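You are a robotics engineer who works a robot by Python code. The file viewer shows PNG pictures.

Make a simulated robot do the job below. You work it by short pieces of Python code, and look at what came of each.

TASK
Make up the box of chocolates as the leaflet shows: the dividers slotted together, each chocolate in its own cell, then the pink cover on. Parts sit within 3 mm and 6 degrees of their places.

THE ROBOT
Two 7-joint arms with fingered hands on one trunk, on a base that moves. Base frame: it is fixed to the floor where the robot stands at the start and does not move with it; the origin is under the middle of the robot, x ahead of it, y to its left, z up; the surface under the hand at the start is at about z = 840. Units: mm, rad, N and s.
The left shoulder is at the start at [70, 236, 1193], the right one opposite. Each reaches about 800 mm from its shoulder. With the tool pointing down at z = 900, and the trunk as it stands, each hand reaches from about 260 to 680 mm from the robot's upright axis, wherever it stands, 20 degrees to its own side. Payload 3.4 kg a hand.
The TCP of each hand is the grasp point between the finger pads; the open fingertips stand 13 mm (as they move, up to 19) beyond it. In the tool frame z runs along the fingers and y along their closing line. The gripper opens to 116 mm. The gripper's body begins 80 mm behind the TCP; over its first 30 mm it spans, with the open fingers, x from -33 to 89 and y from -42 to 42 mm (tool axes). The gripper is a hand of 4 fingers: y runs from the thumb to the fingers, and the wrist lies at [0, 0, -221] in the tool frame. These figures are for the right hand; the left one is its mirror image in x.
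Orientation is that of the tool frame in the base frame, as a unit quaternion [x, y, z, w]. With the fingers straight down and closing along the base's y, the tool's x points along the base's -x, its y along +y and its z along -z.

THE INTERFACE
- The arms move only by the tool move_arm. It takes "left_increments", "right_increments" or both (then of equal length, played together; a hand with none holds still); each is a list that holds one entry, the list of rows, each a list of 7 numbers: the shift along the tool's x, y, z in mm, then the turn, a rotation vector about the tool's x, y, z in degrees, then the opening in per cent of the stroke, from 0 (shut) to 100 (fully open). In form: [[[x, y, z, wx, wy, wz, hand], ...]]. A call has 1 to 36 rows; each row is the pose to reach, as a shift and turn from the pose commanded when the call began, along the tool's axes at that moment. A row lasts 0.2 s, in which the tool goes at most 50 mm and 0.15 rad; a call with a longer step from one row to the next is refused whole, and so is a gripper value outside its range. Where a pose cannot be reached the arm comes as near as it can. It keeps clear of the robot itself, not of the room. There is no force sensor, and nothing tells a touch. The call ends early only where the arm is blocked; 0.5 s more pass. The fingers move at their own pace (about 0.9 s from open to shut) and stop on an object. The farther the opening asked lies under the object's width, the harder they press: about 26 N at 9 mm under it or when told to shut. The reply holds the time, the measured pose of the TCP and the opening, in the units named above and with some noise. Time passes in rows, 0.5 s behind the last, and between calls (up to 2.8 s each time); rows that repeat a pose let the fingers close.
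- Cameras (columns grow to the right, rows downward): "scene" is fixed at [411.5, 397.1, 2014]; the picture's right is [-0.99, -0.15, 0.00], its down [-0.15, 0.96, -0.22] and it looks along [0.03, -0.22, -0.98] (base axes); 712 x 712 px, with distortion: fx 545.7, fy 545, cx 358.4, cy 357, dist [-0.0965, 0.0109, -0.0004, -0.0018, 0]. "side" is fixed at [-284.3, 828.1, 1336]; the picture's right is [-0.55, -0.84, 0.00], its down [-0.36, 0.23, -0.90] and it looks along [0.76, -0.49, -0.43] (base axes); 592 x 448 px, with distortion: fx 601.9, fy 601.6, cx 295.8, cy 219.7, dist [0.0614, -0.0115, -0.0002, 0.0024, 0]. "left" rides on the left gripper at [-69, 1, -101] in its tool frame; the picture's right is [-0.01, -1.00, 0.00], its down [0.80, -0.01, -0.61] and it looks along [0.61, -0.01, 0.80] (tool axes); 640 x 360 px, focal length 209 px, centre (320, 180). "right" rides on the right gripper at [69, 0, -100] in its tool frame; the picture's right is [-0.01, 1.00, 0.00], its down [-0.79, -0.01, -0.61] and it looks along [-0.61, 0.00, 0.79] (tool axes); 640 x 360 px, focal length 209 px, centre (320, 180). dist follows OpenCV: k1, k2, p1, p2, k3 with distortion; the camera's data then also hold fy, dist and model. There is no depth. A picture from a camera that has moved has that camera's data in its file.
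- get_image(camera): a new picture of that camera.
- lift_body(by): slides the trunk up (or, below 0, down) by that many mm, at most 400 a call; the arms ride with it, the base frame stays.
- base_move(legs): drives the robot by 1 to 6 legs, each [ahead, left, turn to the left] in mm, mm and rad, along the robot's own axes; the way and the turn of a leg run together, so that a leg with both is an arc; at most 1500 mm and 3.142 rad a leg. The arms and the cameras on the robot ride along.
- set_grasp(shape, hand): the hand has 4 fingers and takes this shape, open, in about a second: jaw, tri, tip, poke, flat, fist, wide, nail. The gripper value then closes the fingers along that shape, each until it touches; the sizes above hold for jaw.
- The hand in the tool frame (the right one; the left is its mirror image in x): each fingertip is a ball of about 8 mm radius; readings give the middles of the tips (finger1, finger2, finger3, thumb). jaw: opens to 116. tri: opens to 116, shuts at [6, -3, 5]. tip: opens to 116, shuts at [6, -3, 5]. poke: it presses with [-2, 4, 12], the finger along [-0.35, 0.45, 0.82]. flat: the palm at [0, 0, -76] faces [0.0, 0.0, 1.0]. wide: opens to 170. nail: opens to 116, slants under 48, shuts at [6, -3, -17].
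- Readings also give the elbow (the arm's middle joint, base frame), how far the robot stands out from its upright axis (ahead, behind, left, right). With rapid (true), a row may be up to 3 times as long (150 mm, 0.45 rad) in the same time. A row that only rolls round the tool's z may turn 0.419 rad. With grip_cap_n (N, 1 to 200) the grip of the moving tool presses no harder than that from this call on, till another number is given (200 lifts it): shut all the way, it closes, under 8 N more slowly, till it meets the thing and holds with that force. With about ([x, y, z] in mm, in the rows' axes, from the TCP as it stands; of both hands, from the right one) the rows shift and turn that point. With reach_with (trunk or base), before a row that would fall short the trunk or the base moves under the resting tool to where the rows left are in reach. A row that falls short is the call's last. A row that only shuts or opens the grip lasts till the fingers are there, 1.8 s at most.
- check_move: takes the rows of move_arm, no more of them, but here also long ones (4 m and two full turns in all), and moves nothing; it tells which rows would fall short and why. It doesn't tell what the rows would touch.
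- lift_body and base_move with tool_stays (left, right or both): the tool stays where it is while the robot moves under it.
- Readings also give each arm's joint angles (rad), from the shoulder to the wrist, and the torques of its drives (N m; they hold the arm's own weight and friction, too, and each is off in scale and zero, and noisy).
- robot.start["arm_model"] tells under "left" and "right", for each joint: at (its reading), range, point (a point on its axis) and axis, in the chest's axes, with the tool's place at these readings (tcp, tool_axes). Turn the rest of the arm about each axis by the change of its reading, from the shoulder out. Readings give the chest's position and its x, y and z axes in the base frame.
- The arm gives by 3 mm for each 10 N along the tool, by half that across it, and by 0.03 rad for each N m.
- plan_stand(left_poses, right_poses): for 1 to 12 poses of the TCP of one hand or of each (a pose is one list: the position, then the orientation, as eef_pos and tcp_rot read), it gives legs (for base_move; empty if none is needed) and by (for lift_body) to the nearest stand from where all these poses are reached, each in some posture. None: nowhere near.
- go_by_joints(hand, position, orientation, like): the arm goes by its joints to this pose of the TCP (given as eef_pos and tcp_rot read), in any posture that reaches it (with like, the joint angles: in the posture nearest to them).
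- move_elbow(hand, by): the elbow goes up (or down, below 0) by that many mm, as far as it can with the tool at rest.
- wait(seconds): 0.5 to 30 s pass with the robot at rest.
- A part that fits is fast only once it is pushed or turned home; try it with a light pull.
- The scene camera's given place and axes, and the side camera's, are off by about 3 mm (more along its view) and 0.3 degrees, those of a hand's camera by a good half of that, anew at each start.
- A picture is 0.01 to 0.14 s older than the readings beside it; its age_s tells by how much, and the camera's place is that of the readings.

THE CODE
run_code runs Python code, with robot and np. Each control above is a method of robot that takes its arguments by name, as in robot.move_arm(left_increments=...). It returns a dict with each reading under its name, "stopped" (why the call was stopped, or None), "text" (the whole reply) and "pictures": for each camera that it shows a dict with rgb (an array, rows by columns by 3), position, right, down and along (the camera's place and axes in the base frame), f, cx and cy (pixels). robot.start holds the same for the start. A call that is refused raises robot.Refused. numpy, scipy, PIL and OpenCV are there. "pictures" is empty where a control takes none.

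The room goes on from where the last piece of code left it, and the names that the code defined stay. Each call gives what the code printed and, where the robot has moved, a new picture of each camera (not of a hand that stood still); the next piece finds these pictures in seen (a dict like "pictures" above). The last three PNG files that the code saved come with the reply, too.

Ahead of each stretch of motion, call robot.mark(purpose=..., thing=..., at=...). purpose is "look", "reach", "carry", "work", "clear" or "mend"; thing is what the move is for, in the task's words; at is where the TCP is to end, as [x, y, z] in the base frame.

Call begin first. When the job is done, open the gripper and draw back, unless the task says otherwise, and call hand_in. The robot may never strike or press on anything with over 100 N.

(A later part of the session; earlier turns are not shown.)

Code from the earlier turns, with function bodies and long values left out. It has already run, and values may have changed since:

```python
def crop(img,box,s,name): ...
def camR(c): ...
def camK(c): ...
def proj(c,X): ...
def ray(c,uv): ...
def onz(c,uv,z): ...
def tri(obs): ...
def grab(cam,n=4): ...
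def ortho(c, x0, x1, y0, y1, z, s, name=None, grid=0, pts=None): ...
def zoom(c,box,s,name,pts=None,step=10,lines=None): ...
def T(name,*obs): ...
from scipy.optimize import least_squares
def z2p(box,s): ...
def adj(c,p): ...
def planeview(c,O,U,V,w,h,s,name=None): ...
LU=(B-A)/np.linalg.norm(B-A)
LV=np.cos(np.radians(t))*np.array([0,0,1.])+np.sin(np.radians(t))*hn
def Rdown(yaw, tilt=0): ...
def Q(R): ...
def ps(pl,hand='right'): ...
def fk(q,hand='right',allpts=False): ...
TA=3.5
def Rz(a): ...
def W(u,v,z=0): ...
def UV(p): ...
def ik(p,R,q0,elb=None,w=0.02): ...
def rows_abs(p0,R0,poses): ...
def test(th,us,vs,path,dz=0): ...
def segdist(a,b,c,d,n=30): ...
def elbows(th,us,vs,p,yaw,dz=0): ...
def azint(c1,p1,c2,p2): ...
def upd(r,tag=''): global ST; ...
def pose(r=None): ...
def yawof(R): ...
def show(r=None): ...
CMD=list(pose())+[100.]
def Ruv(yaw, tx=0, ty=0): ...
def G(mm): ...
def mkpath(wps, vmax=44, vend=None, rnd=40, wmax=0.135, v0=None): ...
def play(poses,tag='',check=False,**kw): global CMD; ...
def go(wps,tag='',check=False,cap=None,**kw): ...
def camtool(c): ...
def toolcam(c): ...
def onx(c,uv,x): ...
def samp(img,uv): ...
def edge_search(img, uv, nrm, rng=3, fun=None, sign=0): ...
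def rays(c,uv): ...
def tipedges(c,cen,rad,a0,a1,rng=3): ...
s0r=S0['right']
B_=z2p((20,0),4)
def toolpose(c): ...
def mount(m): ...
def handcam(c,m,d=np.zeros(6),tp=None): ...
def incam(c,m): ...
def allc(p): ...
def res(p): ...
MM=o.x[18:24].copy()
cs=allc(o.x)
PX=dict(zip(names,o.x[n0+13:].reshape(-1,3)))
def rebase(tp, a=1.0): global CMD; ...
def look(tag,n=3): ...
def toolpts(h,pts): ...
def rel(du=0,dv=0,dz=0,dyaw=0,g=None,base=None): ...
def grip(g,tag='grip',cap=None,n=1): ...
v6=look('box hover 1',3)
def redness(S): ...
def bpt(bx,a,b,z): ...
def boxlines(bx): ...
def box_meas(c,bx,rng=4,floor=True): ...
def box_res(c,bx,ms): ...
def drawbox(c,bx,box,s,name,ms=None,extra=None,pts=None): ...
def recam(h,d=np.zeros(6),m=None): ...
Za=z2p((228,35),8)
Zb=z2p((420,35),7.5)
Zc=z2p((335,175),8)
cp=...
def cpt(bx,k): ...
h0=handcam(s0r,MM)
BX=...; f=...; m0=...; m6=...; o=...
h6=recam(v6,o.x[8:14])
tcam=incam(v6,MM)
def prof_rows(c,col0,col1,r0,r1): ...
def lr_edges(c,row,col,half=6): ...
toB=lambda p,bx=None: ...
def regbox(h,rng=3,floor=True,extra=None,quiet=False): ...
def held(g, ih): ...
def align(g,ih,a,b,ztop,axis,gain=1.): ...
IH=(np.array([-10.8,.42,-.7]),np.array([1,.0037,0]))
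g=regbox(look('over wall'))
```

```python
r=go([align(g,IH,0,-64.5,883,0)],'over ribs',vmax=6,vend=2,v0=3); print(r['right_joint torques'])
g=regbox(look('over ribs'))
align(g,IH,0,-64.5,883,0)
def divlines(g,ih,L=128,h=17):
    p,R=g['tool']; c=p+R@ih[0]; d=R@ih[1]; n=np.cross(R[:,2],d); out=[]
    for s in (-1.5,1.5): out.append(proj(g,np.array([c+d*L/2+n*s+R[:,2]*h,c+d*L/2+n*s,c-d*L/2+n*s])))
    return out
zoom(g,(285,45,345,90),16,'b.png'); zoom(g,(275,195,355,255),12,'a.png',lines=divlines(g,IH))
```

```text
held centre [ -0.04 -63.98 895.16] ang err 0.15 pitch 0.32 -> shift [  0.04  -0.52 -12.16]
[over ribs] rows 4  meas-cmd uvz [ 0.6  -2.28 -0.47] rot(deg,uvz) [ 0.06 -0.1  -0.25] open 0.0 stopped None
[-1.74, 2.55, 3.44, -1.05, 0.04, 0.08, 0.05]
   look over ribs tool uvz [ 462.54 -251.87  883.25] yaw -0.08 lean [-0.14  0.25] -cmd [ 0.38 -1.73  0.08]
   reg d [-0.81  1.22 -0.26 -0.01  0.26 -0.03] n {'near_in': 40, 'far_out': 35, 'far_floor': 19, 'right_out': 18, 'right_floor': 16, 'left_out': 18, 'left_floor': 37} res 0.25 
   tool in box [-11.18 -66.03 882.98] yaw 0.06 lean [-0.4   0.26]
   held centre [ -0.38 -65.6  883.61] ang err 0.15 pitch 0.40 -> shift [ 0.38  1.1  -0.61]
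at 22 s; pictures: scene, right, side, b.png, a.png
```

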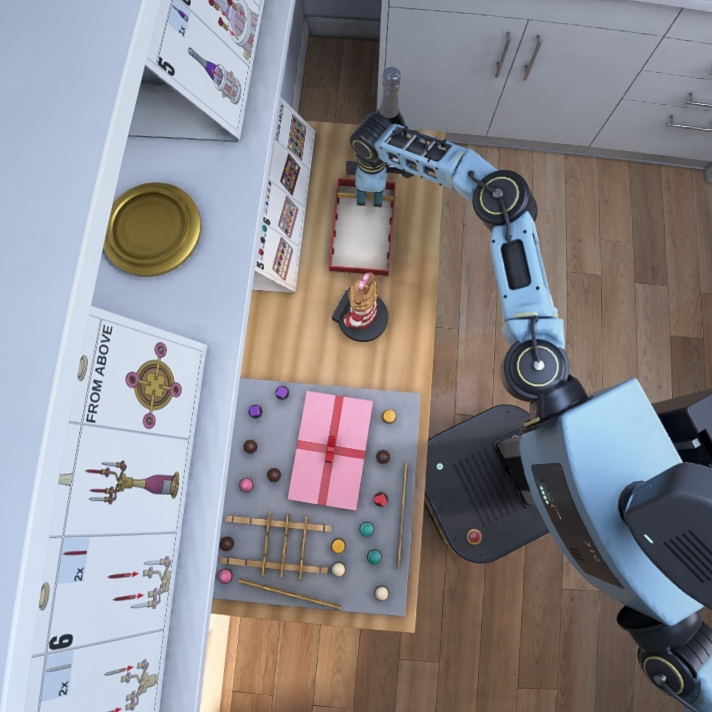

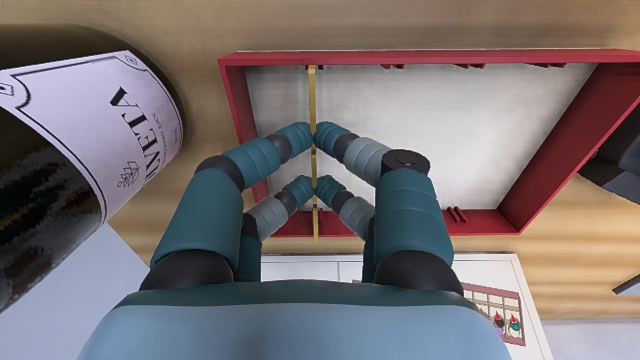

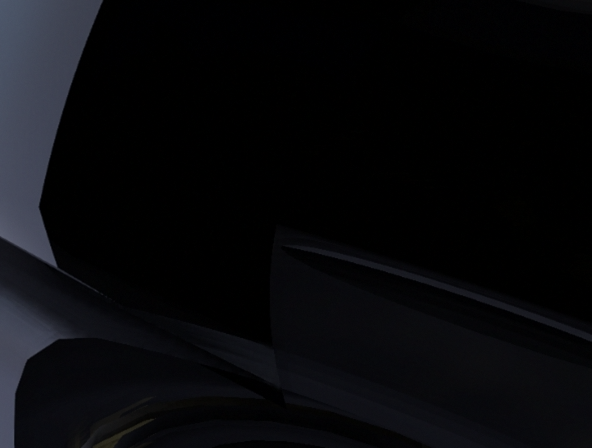

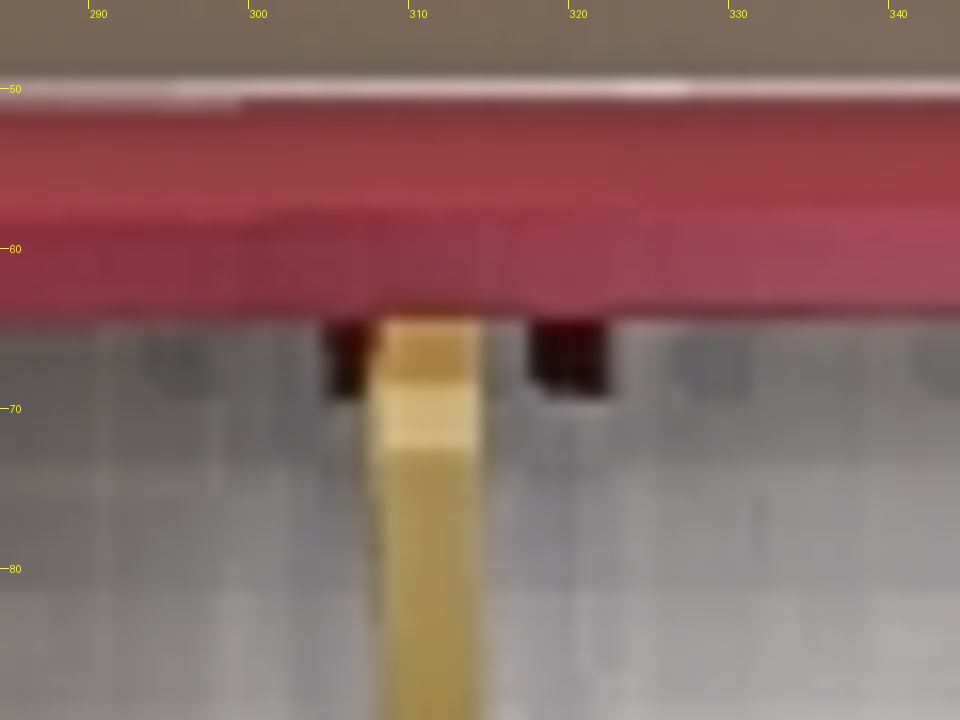

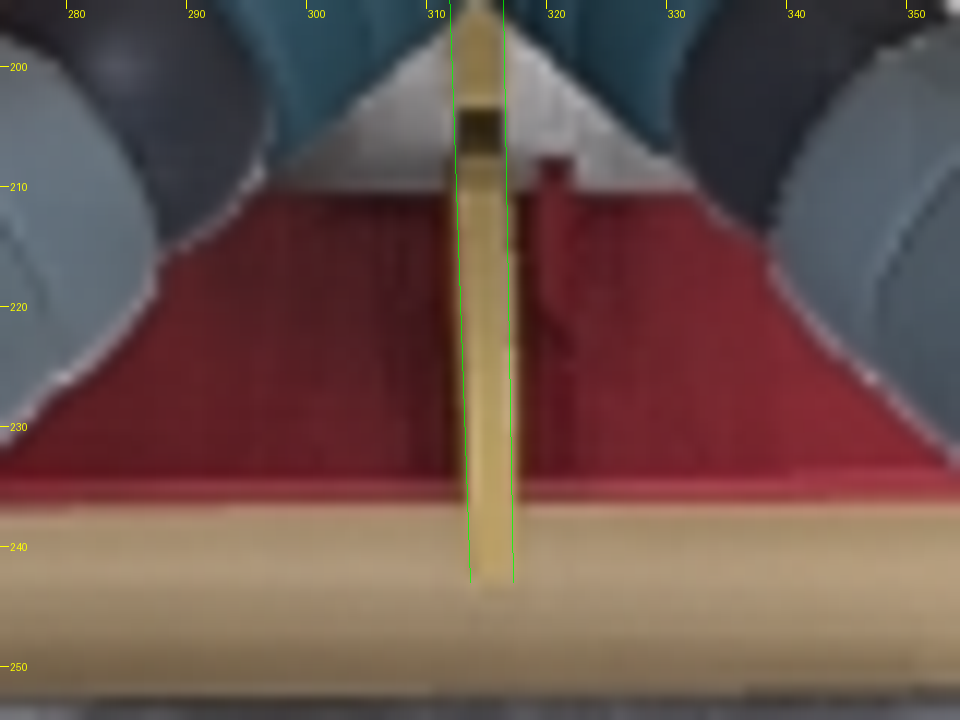

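```python
t=align(g,IH,0,-64.5,874,0,gain=.9)
r=go([(t[0]+[0,0,7.5],t[1],0),t],'into ribs',vmax=3.5,vend=2,v0=2.2,rnd=1); print(r['right_joint torques'])
g=regbox(look('into ribs'))
align(g,IH,0,-64.5,874,0)
zoom(g,(285,45,345,90),16,'b.png',lines=divlines(g,IH)); zoom(g,(275,195,355,255),12,'a.png',lines=divlines(g,IH))
```

```text
held centre [ -0.38 -65.6  883.61] ang err 0.15 pitch 0.40 -> shift [ 0.38  1.1  -9.61]
[into ribs] rows 4  meas-cmd uvz [ 0.33 -1.95 -0.46] rot(deg,uvz) [ 0.06 -0.11  0.18] open 0.0 stopped None
[-1.54, 2.4, 3.37, -1.64, 0.06, 0.02, -0.04]
   look into ribs tool uvz [ 462.78 -250.91  872.88] yaw 0.51 lean [-0.16  0.32] -cmd [ 0.28 -1.73 -0.69]
   reg d [-1.12  1.67  0.6  -0.04  0.36 -0.09] n {'near_in': 37, 'far_out': 39, 'far_floor': 23, 'right_out': 18, 'right_floor': 15, 'left_out': 17, 'left_floor': 38} res 0.26 
   tool in box [-11.25 -64.61 873.48] yaw 0.59 lean [-0.51  0.31]
   held centre [ -0.45 -64.08 874.08] ang err -0.37 pitch 0.51 -> shift [ 0.45 -0.42 -0.08]
at 23 s; pictures: scene, right, side, b.png, a.png
```

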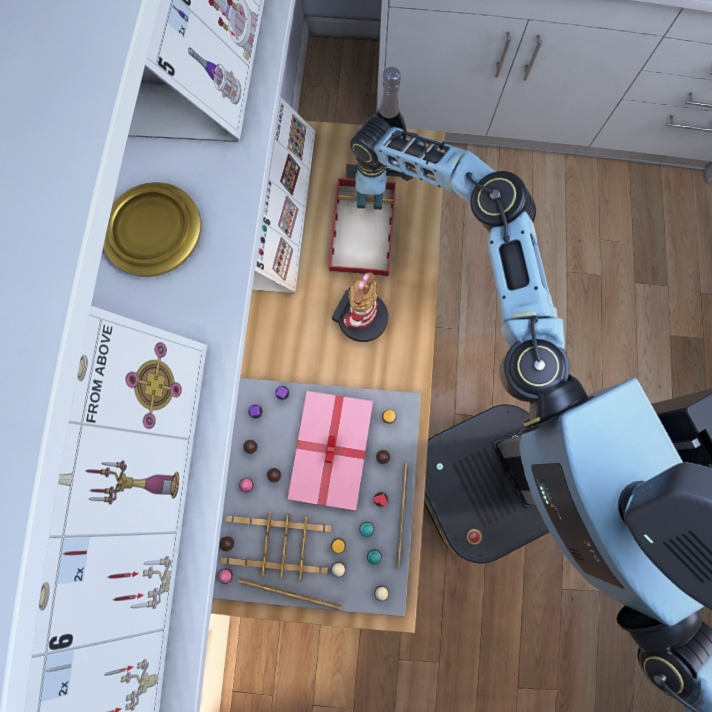

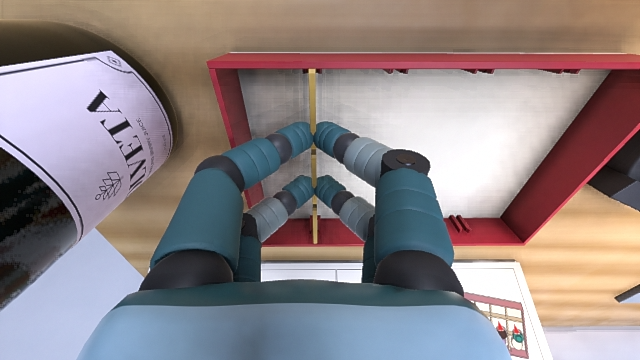

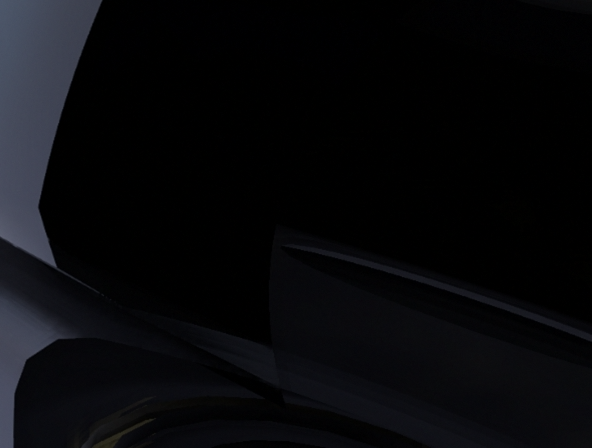

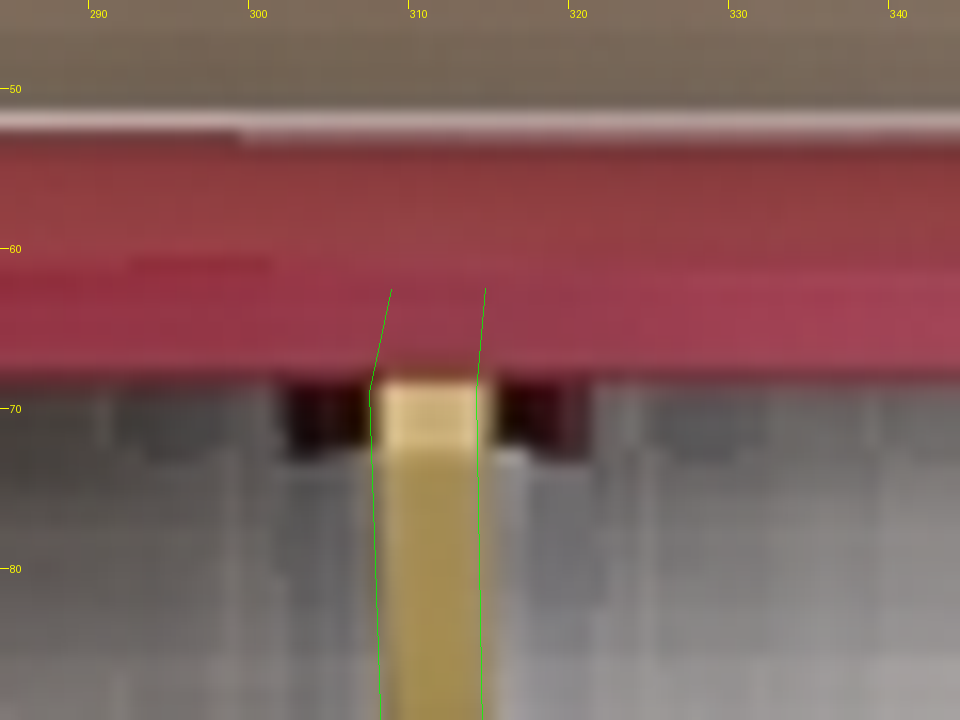

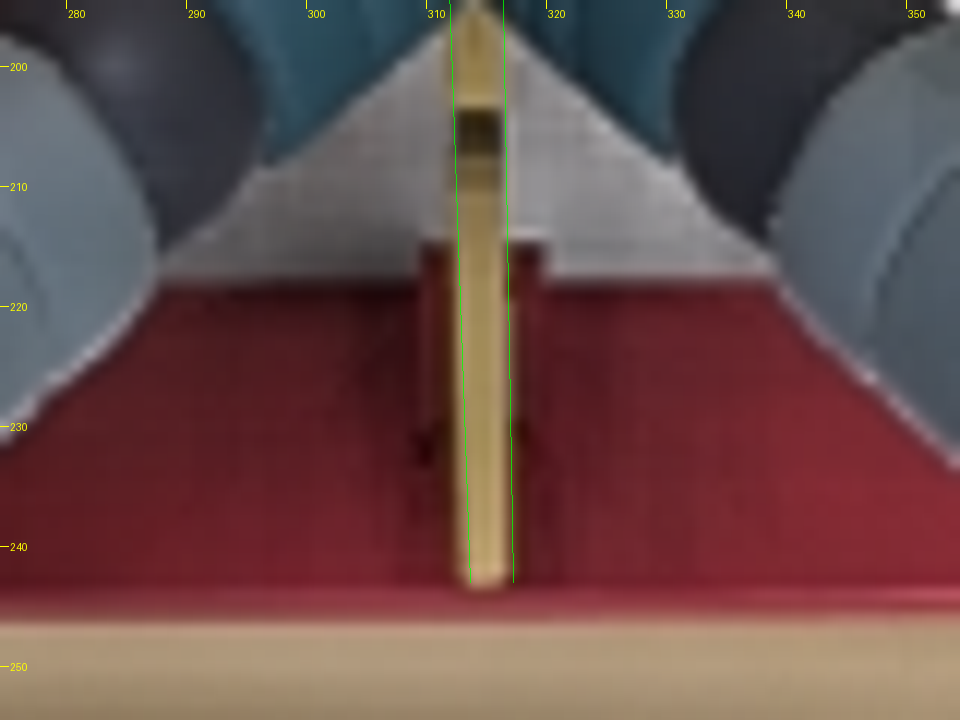

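```python
robot.mark(purpose='work',thing='short divider',at=(CMD[0]+[0,0,-13.5]).tolist())
r=go([align(g,IH,0,-64.5,860.3,0,gain=.6)],'seat',vmax=4,vend=1.5,v0=3); print(r['right_joint torques'])
g=regbox(look('seated'))
align(g,IH,0,-64.5,863,0)
zoom(g,(285,55,345,100),16,'b.png',lines=divlines(g,IH)); zoom(g,(275,120,355,260),8,'a.png',lines=divlines(g,IH))
```

```text
held centre [ -0.45 -64.08 874.08] ang err -0.37 pitch 0.51 -> shift [  0.45  -0.42 -13.78]
[seat] rows 5  meas-cmd uvz [-0.7  -1.19 -0.08] rot(deg,uvz) [ 0.06 -0.11  0.29] open 0.0 stopped None
[-2.03, 2.21, 3.0, -1.32, -0.06, 0.22, -0.02]
   look seated tool uvz [ 462.33 -250.9   859.81] yaw 0.38 lean [-0.17  0.28] -cmd [-0.44 -1.51  0.04]
   reg d [-0.09  1.15 -0.21  0.01  0.36 -0.08] n {'near_in': 36, 'far_out': 39, 'far_floor': 29, 'right_out': 11, 'right_floor': 10, 'left_out': 16, 'left_floor': 37} res 0.30 
   tool in box [-10.68 -65.11 859.61] yaw 0.46 lean [-0.52  0.31]
   held centre [  0.12 -64.61 860.21] ang err -0.25 pitch 0.52 -> shift [-0.12  0.11  2.79]
at 24 s; pictures: scene, right, side, b.png, a.png
```

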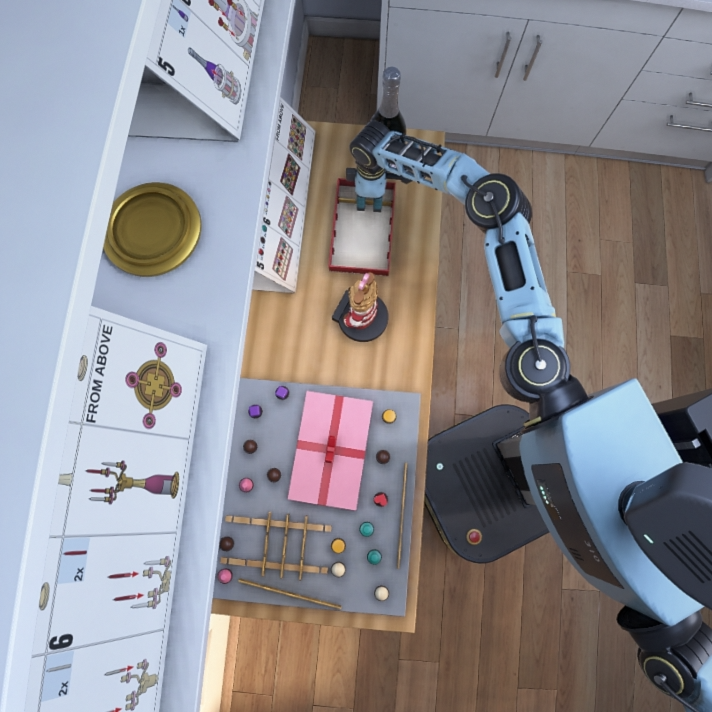

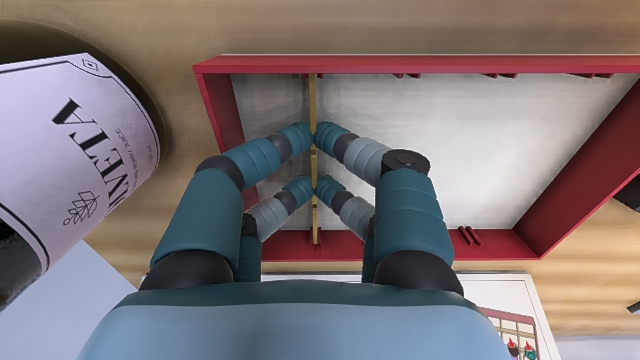

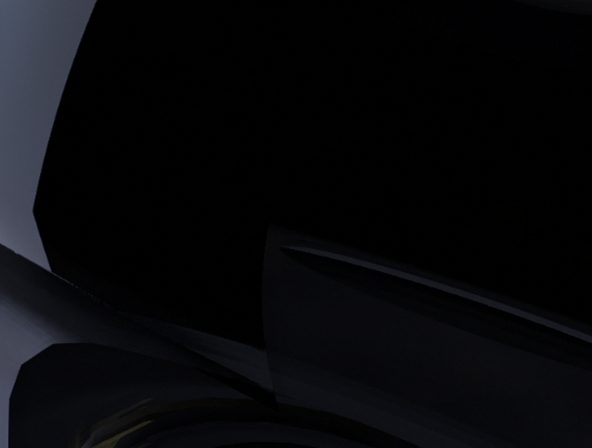

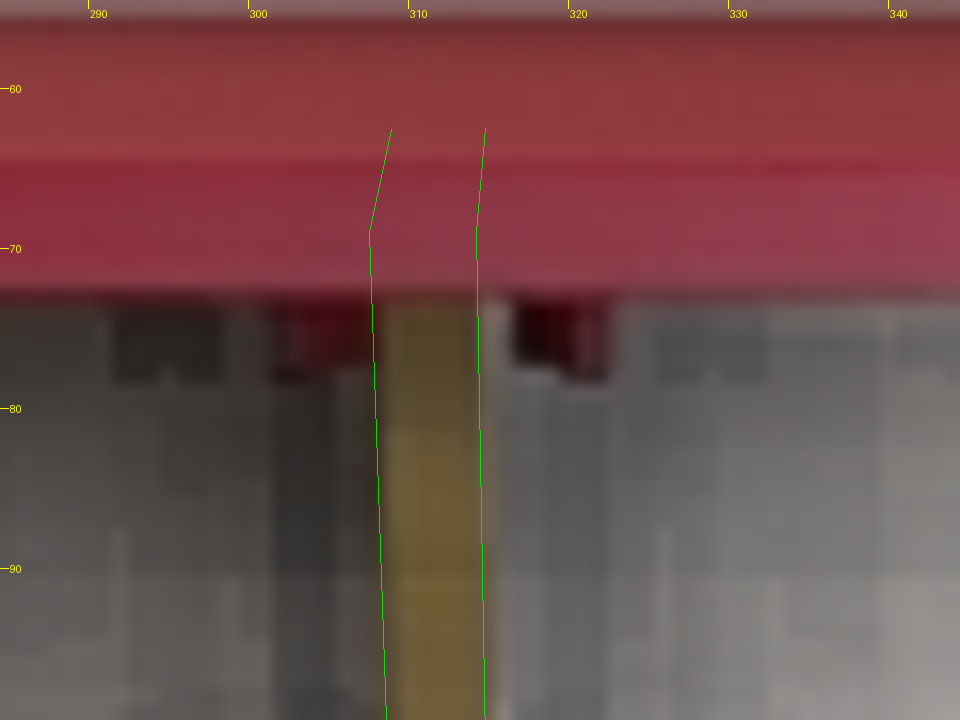

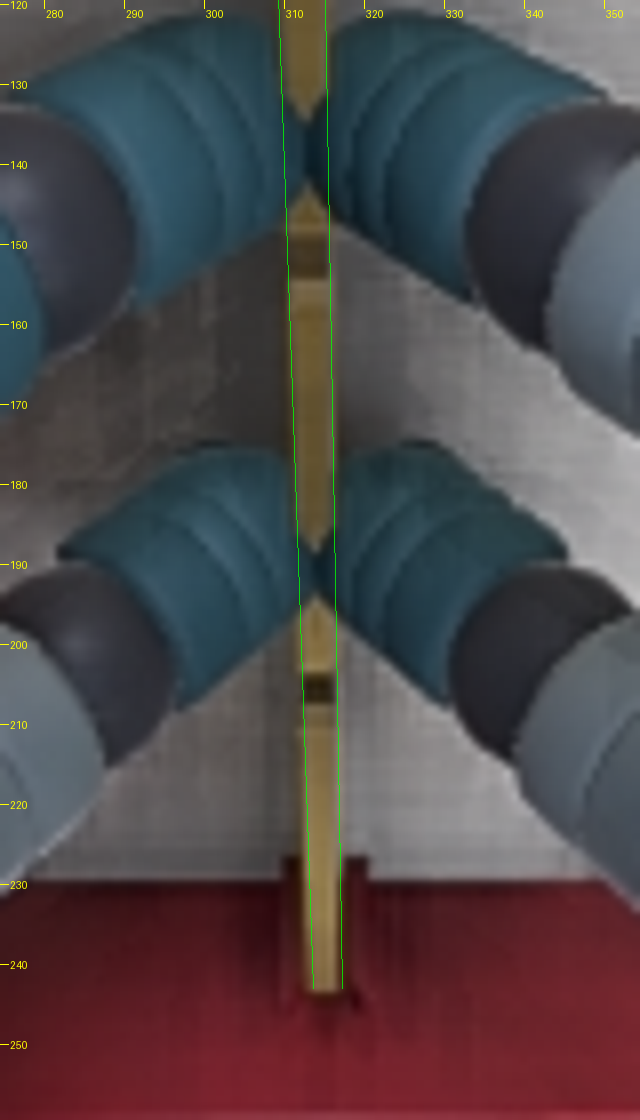

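```python
r=play([rel(0,0,-1.5),rel(0,0,-3)],'press'); print(r['right_joint torques'])
g=regbox(look('pressed'))
align(g,IH,0,-64.5,863,0)
zoom(g,(275,120,355,260),8,'a.png',lines=divlines(g,IH))
h1=cs['v1']
for top,bot in [(B_(472,212),B_(529,203)),(B_(703,208),B_(742,201))]:
    a=UV(onz(h1,top,864.6)); print(a,[ (z,UV(onz(h1,bot,z))[0].round(2)) for z in (846,847,848,849,850,851)])
```

```text
[press] rows 2  meas-cmd uvz [-0.77 -0.68  2.52] rot(deg,uvz) [-0.05 -0.1   0.41] open 0.0 stopped None
[-1.37, 0.98, 2.18, -1.07, 0.27, -0.04, -0.07]
   look pressed tool uvz [ 462.16 -250.33  859.25] yaw 0.47 lean [-0.14  0.22] -cmd [-0.61 -0.95  2.47]
   reg d [ 0.13  1.09 -0.04 -0.06  0.24 -0.14] n {'near_in': 34, 'far_out': 40, 'far_floor': 29, 'right_out': 11, 'right_floor': 13, 'left_out': 16, 'left_floor': 37} res 0.25 
   tool in box [-10.62 -64.61 859.21] yaw 0.50 lean [-0.37  0.18]
   held centre [  0.18 -64.1  859.84] ang err -0.29 pitch 0.37 -> shift [-0.18 -0.4   3.16]
[610.27 463.4  864.6 ] [(846, np.float64(613.07)), (847, np.float64(612.39)), (848, np.float64(611.71)), (849, np.float64(611.03)), (850, np.float64(610.35)), (851, np.float64(609.67))]
[572.7  463.35 864.6 ] [(846, np.float64(574.67)), (847, np.float64(574.21)), (848, np.float64(573.74)), (849, np.float64(573.28)), (850, np.float64(572.82)), (851, np.float64(572.36))]
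at 25 s; pictures: scene, side, a.png
```

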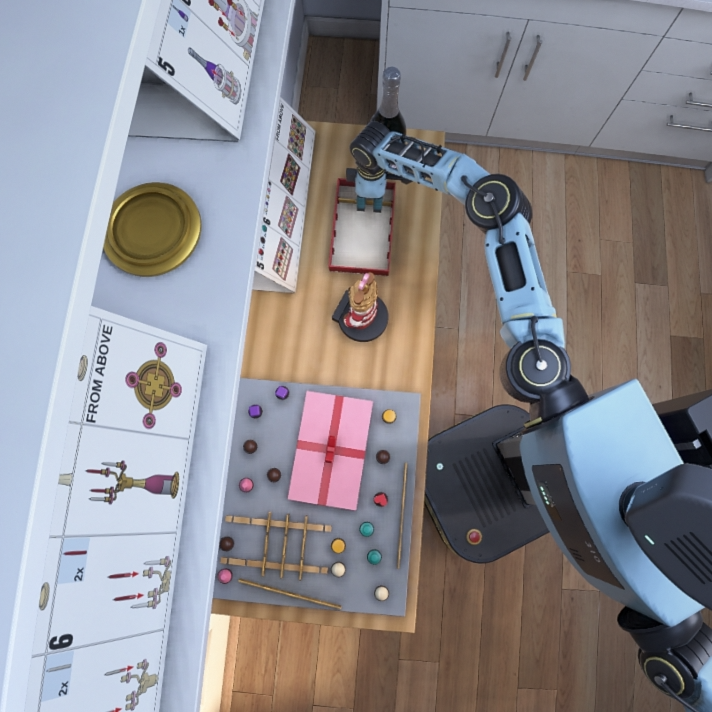

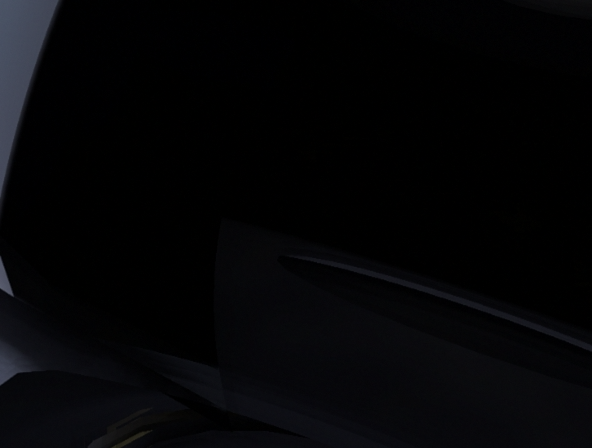

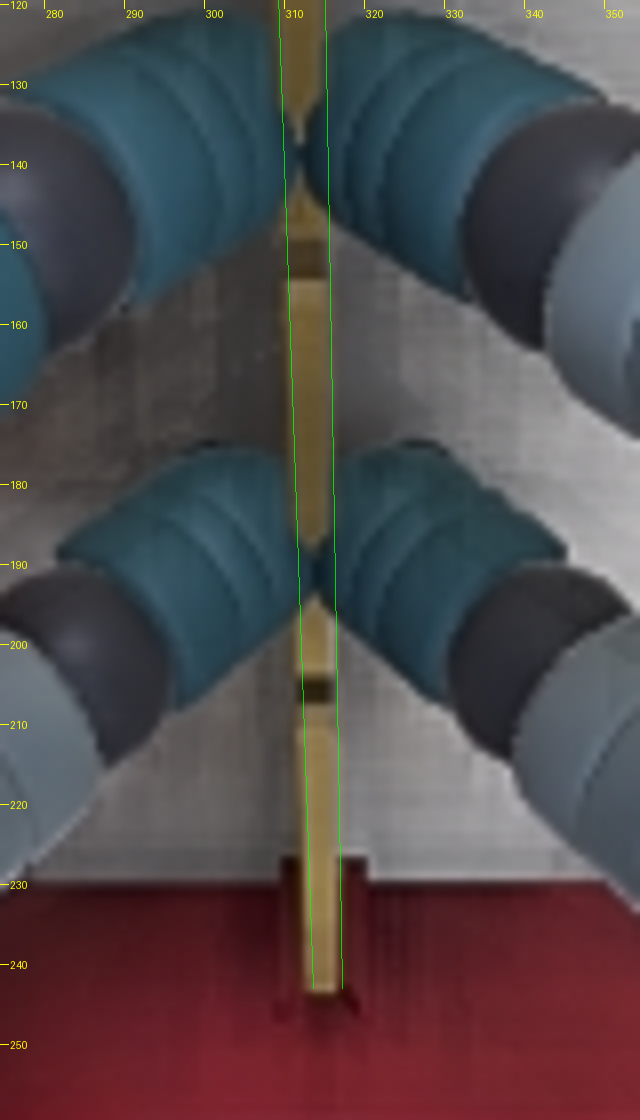

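```python
r=play([rel(0,0,2.5),rel(0,0,4.5),rel(0,0,6)],'pull'); print(r['right_joint torques'])
g=regbox(look('pulled'))
zoom(g,(275,120,355,260),8,'a.png',lines=divlines(g,IH))
```

```text
[pull] rows 3  meas-cmd uvz [-0.38 -0.81 -1.18] rot(deg,uvz) [-0.05 -0.1   0.41] open 0.0 stopped None
[-2.44, 2.2, 3.72, -1.26, 0.1, 0.01, 0.06]
   look pulled tool uvz [ 462.43 -249.83  861.26] yaw 0.49 lean [-0.17  0.22] -cmd [-0.34 -0.44 -1.52]
   reg d [-0.24  0.95 -0.08 -0.04  0.34 -0.36] n {'near_in': 35, 'far_out': 39, 'far_floor': 28, 'right_out': 12, 'right_floor': 14, 'left_out': 18, 'left_floor': 37} res 0.31 
   tool in box [-10.73 -64.24 861.18] yaw 0.30 lean [-0.51  0.21]
at 26 s; pictures: scene, side, a.png
```

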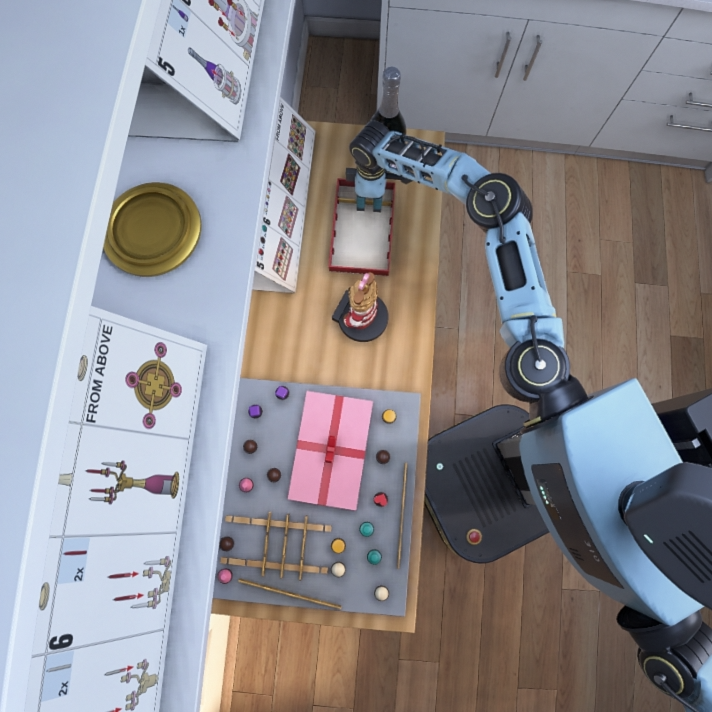

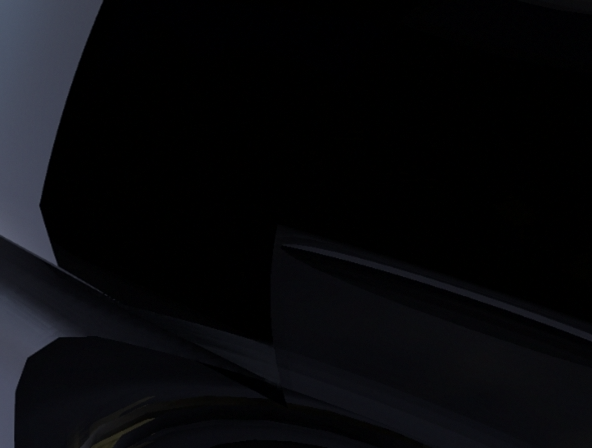

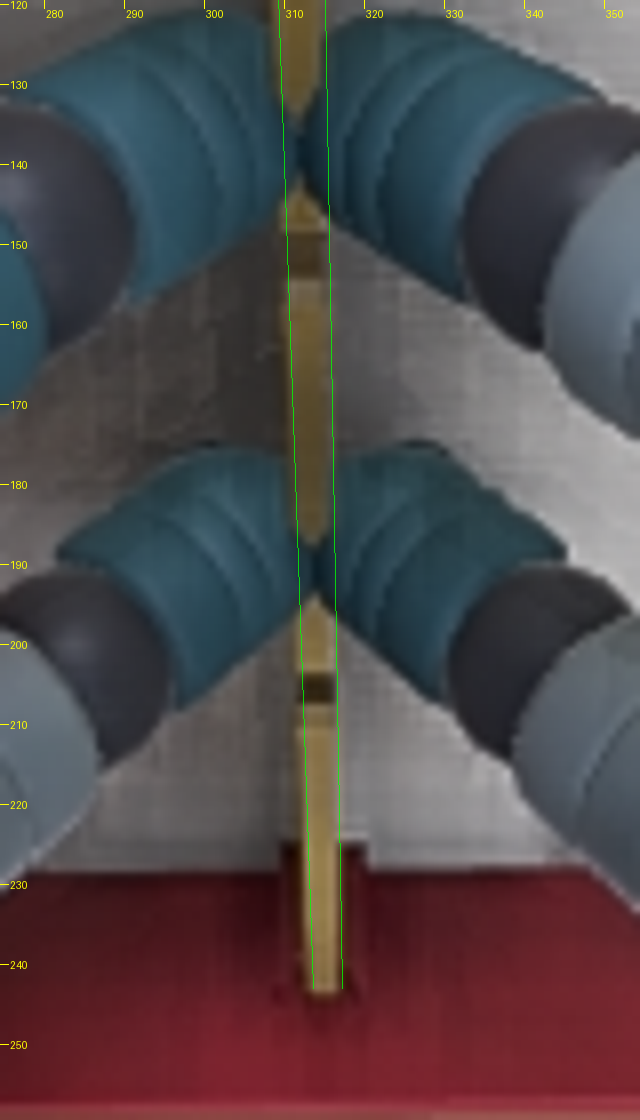

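```python
r=play([rel(0,0,-2.5),rel(0,0,-4.7)],'reseat'); 
robot.mark(purpose='clear',thing='short divider',at=W(465,-245,1010).tolist())
r=grip(G(14),'open')
r=go([rel(0,0,45),(W(466,-240,1010),Ruv(0),G(16))],'up',vmax=40,v0=8,vend=25); show()
g=regbox(look('after s1'),floor=False)
zoom(g,(230,20,560,200),4.5,'a.png',step=20); planeview(g,PX['leaf_l'],LU,LV,440,200,3.4,'b.png')
```

```text
[reseat] rows 2  meas-cmd uvz [0.49 0.34 2.22] rot(deg,uvz) [-0.05 -0.1   0.41] open 0.0 stopped None
[open] rows 1  meas-cmd uvz [ 0.   -2.73 -0.08] rot(deg,uvz) [ 0.07  0.01 -0.05] open 16.2 stopped None
[up] rows 7  meas-cmd uvz [-2.58 -1.54 -2.  ] rot(deg,uvz) [ 0.1  -0.35 -0.06] open 16.8 stopped None
t 30.2 stopped None uvz [ 463.42 -241.54 1008.  ] yaw -0.06 zax [0.0061, 0.0018, -1.0] open 16.8
  q [1.211, 2.138, -1.422, 1.126, 1.815, -1.506, -2.049] elbow [ 203.  -81. 1241.] base [-24.7, 361.1, 0.582] chest [-18.9, 360.5, 1193.8]
  tips [[18.6, 16.3, 3.6], [-19.2, 16.2, 3.6], [-18.3, -15.6, 3.6], [19.0, -16.0, 4.2]] tq [-2.68, 4.71, 5.09, -1.05, 0.12, -0.07, -0.06]
   look after s1 tool uvz [ 464.34 -242.09 1007.53] yaw -0.04 lean [0.32 0.1 ] -cmd [-1.66 -2.09 -2.47]
   reg d [-1.28  2.19  0.43 -0.46 -0.   -0.24] n {'near_in': 33, 'far_out': 25, 'right_out': 17, 'left_out': 28} res 0.18 
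   tool in box [  -9.89  -55.27 1007.96] yaw -0.10 lean [ 0.29 -0.36]
at 30 s; pictures: scene, right, side, a.png, b.png
```

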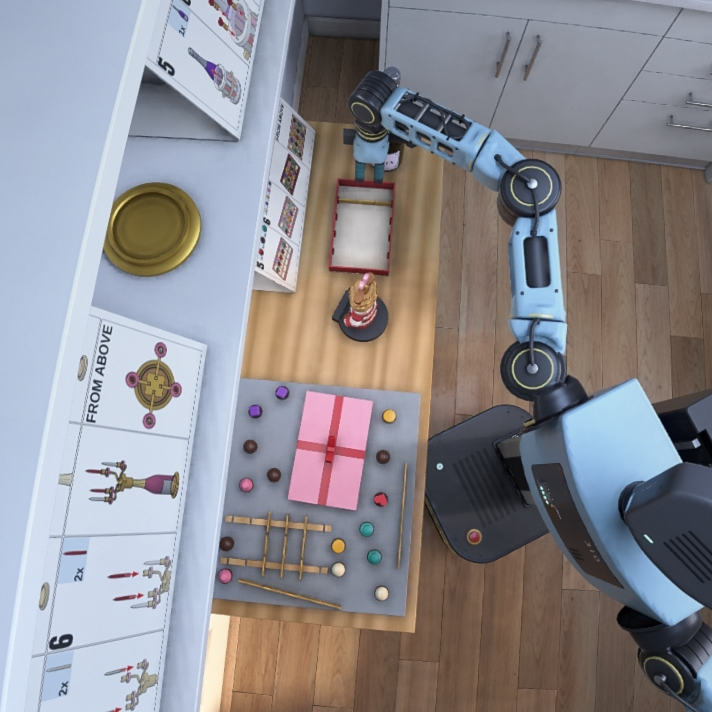

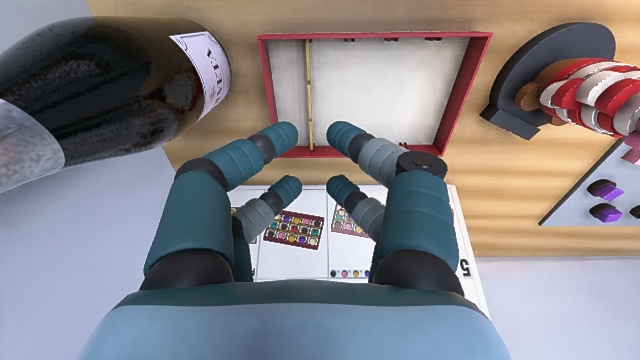

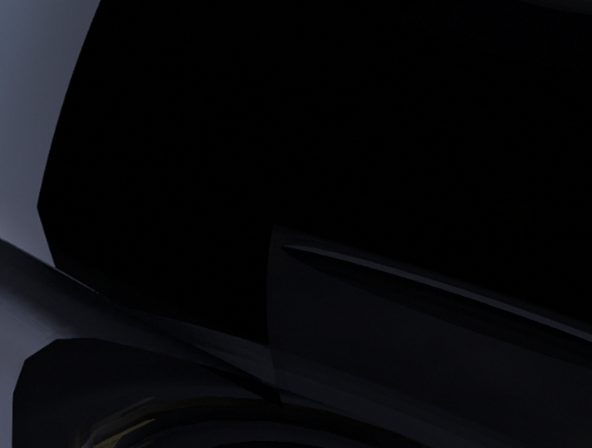

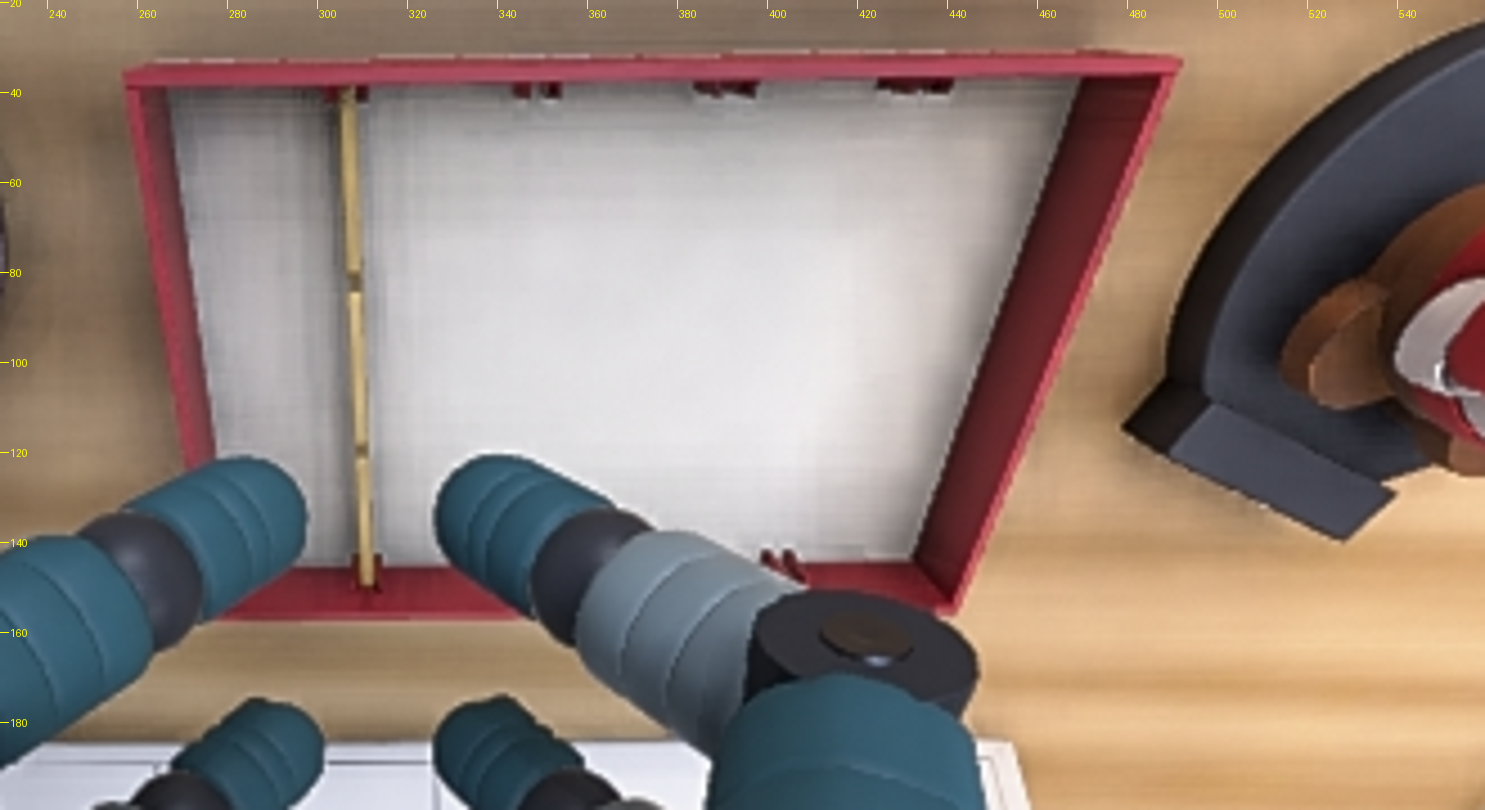

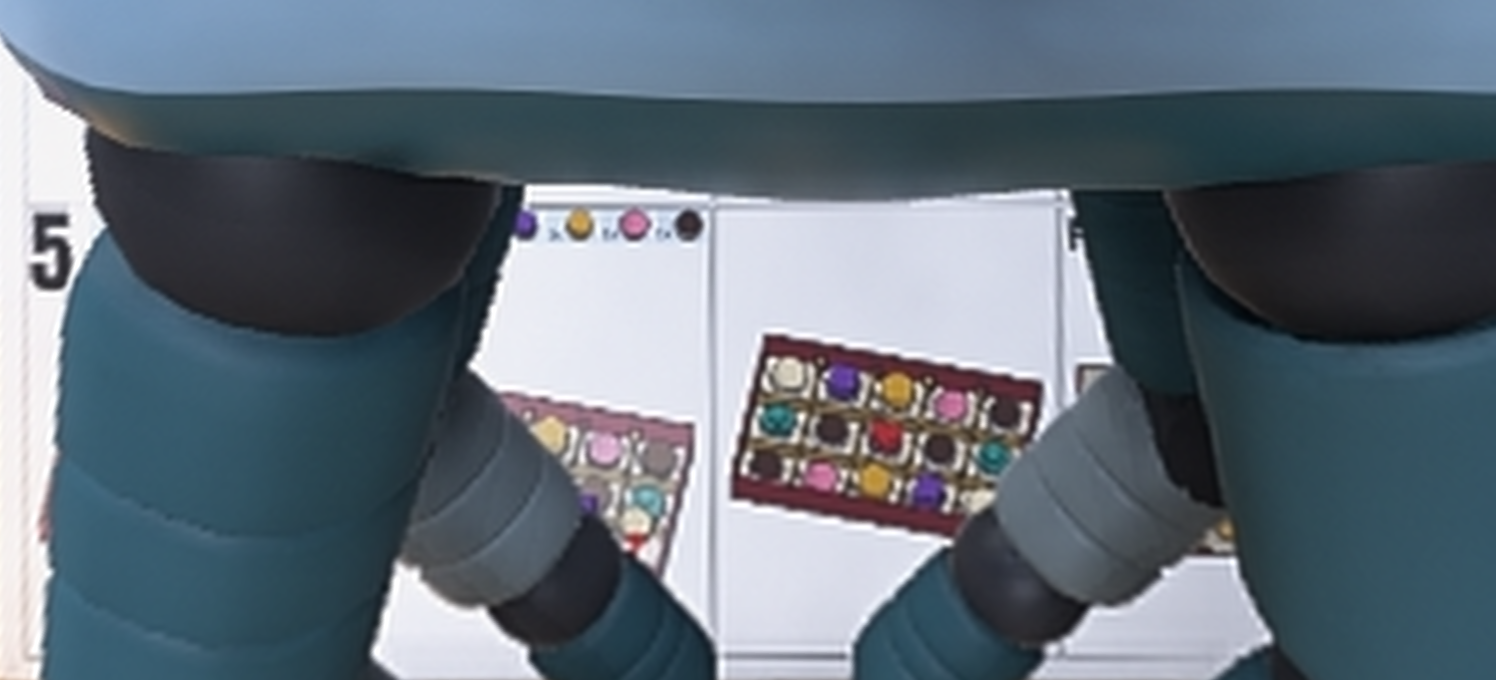

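```python
yel=lambda S:(S[...,0]+S[...,1])/2-S[...,2]
def divfit(h,ztool,xs,y0=0,rng=5,show_=True):
    # line of a divider's top face in the tool frame
    tcm=incam(h,MM); img=h['rgb'].astype(float); xs=np.array(xs,float); co=np.array([0,y0])
    for it in range(2):
        ys=np.polyval(co,xs); n=np.tile([1.,0],(len(xs),1))
        a,wa=edge_search(img,proj(tcm,np.c_[xs,ys-1.45,np.full_like(xs,ztool)]),n,rng if it==0 else 2,fun=yel,sign=1)
        b,wb=edge_search(img,proj(tcm,np.c_[xs,ys+1.45,np.full_like(xs,ztool)]),n,rng if it==0 else 2,fun=yel,sign=-1)
        A=np.array([onz(tcm,p,ztool) for p in a]); B=np.array([onz(tcm,p,ztool) for p in b]); wd=B[:,1]-A[:,1]
        ok=(wa>12)&(wb>12)&(wd>2.2)&(wd<4.2)
        yc=np.where(A[:,1]<3,A[:,1]+1.42,B[:,1]-1.42)
        o=least_squares(lambda c:(np.polyval(c,A[ok,0])-yc[ok])/.15,co,loss='cauchy'); co=o.x
    if show_: print('   divfit n %d/%d y(0)=%.2f yaw %.2f deg width %.2f'%(ok.sum(),len(xs),co[1],np.degrees(co[0]),np.median(wd[ok])))
    return co
def nearend(h,co,ztop,x0=53,hh=15):
    # near end of a short divider: lower corner of its end face (first yellow row)
    tcm=incam(h,MM); uv=proj(tcm,np.array([[x0,np.polyval(co,x0)+d,ztop+hh] for d in (-.5,0,.5)]))
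    e,w=edge_search(h['rgb'].astype(float),uv,np.tile([0,1.],(3,1)),8,fun=yel,sign=1)
    return onz(tcm,e.mean(0),ztop+hh)[0]
print(divfit(v6,-.7,np.r_[-70:-40:3,-10:4:3,32:50:2]),nearend(v6,[.0037,.46],-.7))
def to_mat(u,v,z,yaw,g,yaw0=None,tag='to mat'):
    y0=yawof(CMD[1]) if yaw0 is None else yaw0; f=lambda a:Ruv(y0+(yaw-y0)*a); p=UV(CMD[0])
    wps=[]
    if p[2]<990: wps.append((W(p[0],p[1],990),CMD[1],g))
    wps+=[(W(485,max(min(p[1]+60,-95),-140),1128),f(.15),g),(W(500,165,1128),f(.5),g),(W(u+(500-u)*.15,v+(165-v)*.15,1040),f(.9),g),(W(u,v,z+45),f(1),g),(W(u,v,z),f(1),g)]
    return go(wps,tag,rnd=70,vend=5)
robot.mark(purpose='reach',thing='short divider',at=W(536,518.5,862).tolist())
r=to_mat(536.3,518.5,888,89.8,G(15)); show()
h=look('s2 hover'); zt=h['tool'][0][2]-864.6
co=divfit(h,zt,np.r_[-70:50:3]); print(nearend(h,co,zt,55))
zoom(h,(230,30,400,240),5,'a.png',step=20)
```

```text
divfit n 18/24 y(0)=0.54 yaw 0.30 deg width 2.79
[0.01 0.54] 53.19926150302683
[to mat] rows 27  meas-cmd uvz [-1.69 -2.37  1.1 ] rot(deg,uvz) [-0.08 -0.08 -0.06] open 13.9 stopped None
t 37.6 stopped None uvz [534.61 516.13 889.1 ] yaw 89.74 zax [0.0014, -0.0015, -1.0] open 13.9
  q [1.281, 0.501, -1.395, 1.367, 1.314, -1.55, -1.766] elbow [ 445.  222. 1124.] base [-24.7, 361.1, 0.582] chest [-18.2, 362.6, 1192.2]
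  tips [[19.1, 14.9, 5.0], [-18.3, 14.7, 5.3], [-19.1, -16.1, 5.3], [18.5, -15.0, 4.2]] tq [12.26, 0.2, 5.27, 1.8, 0.1, -0.03, -0.05]
   look s2 hover tool uvz [534.68 516.42 889.2 ] yaw 89.77 lean [ 0.12 -0.08] -cmd [-1.62 -2.08  1.2 ]
   divfit n 40/40 y(0)=-1.82 yaw -0.09 deg width 3.40
52.22086544889632
at 38 s; pictures: scene, right, side, a.png
```

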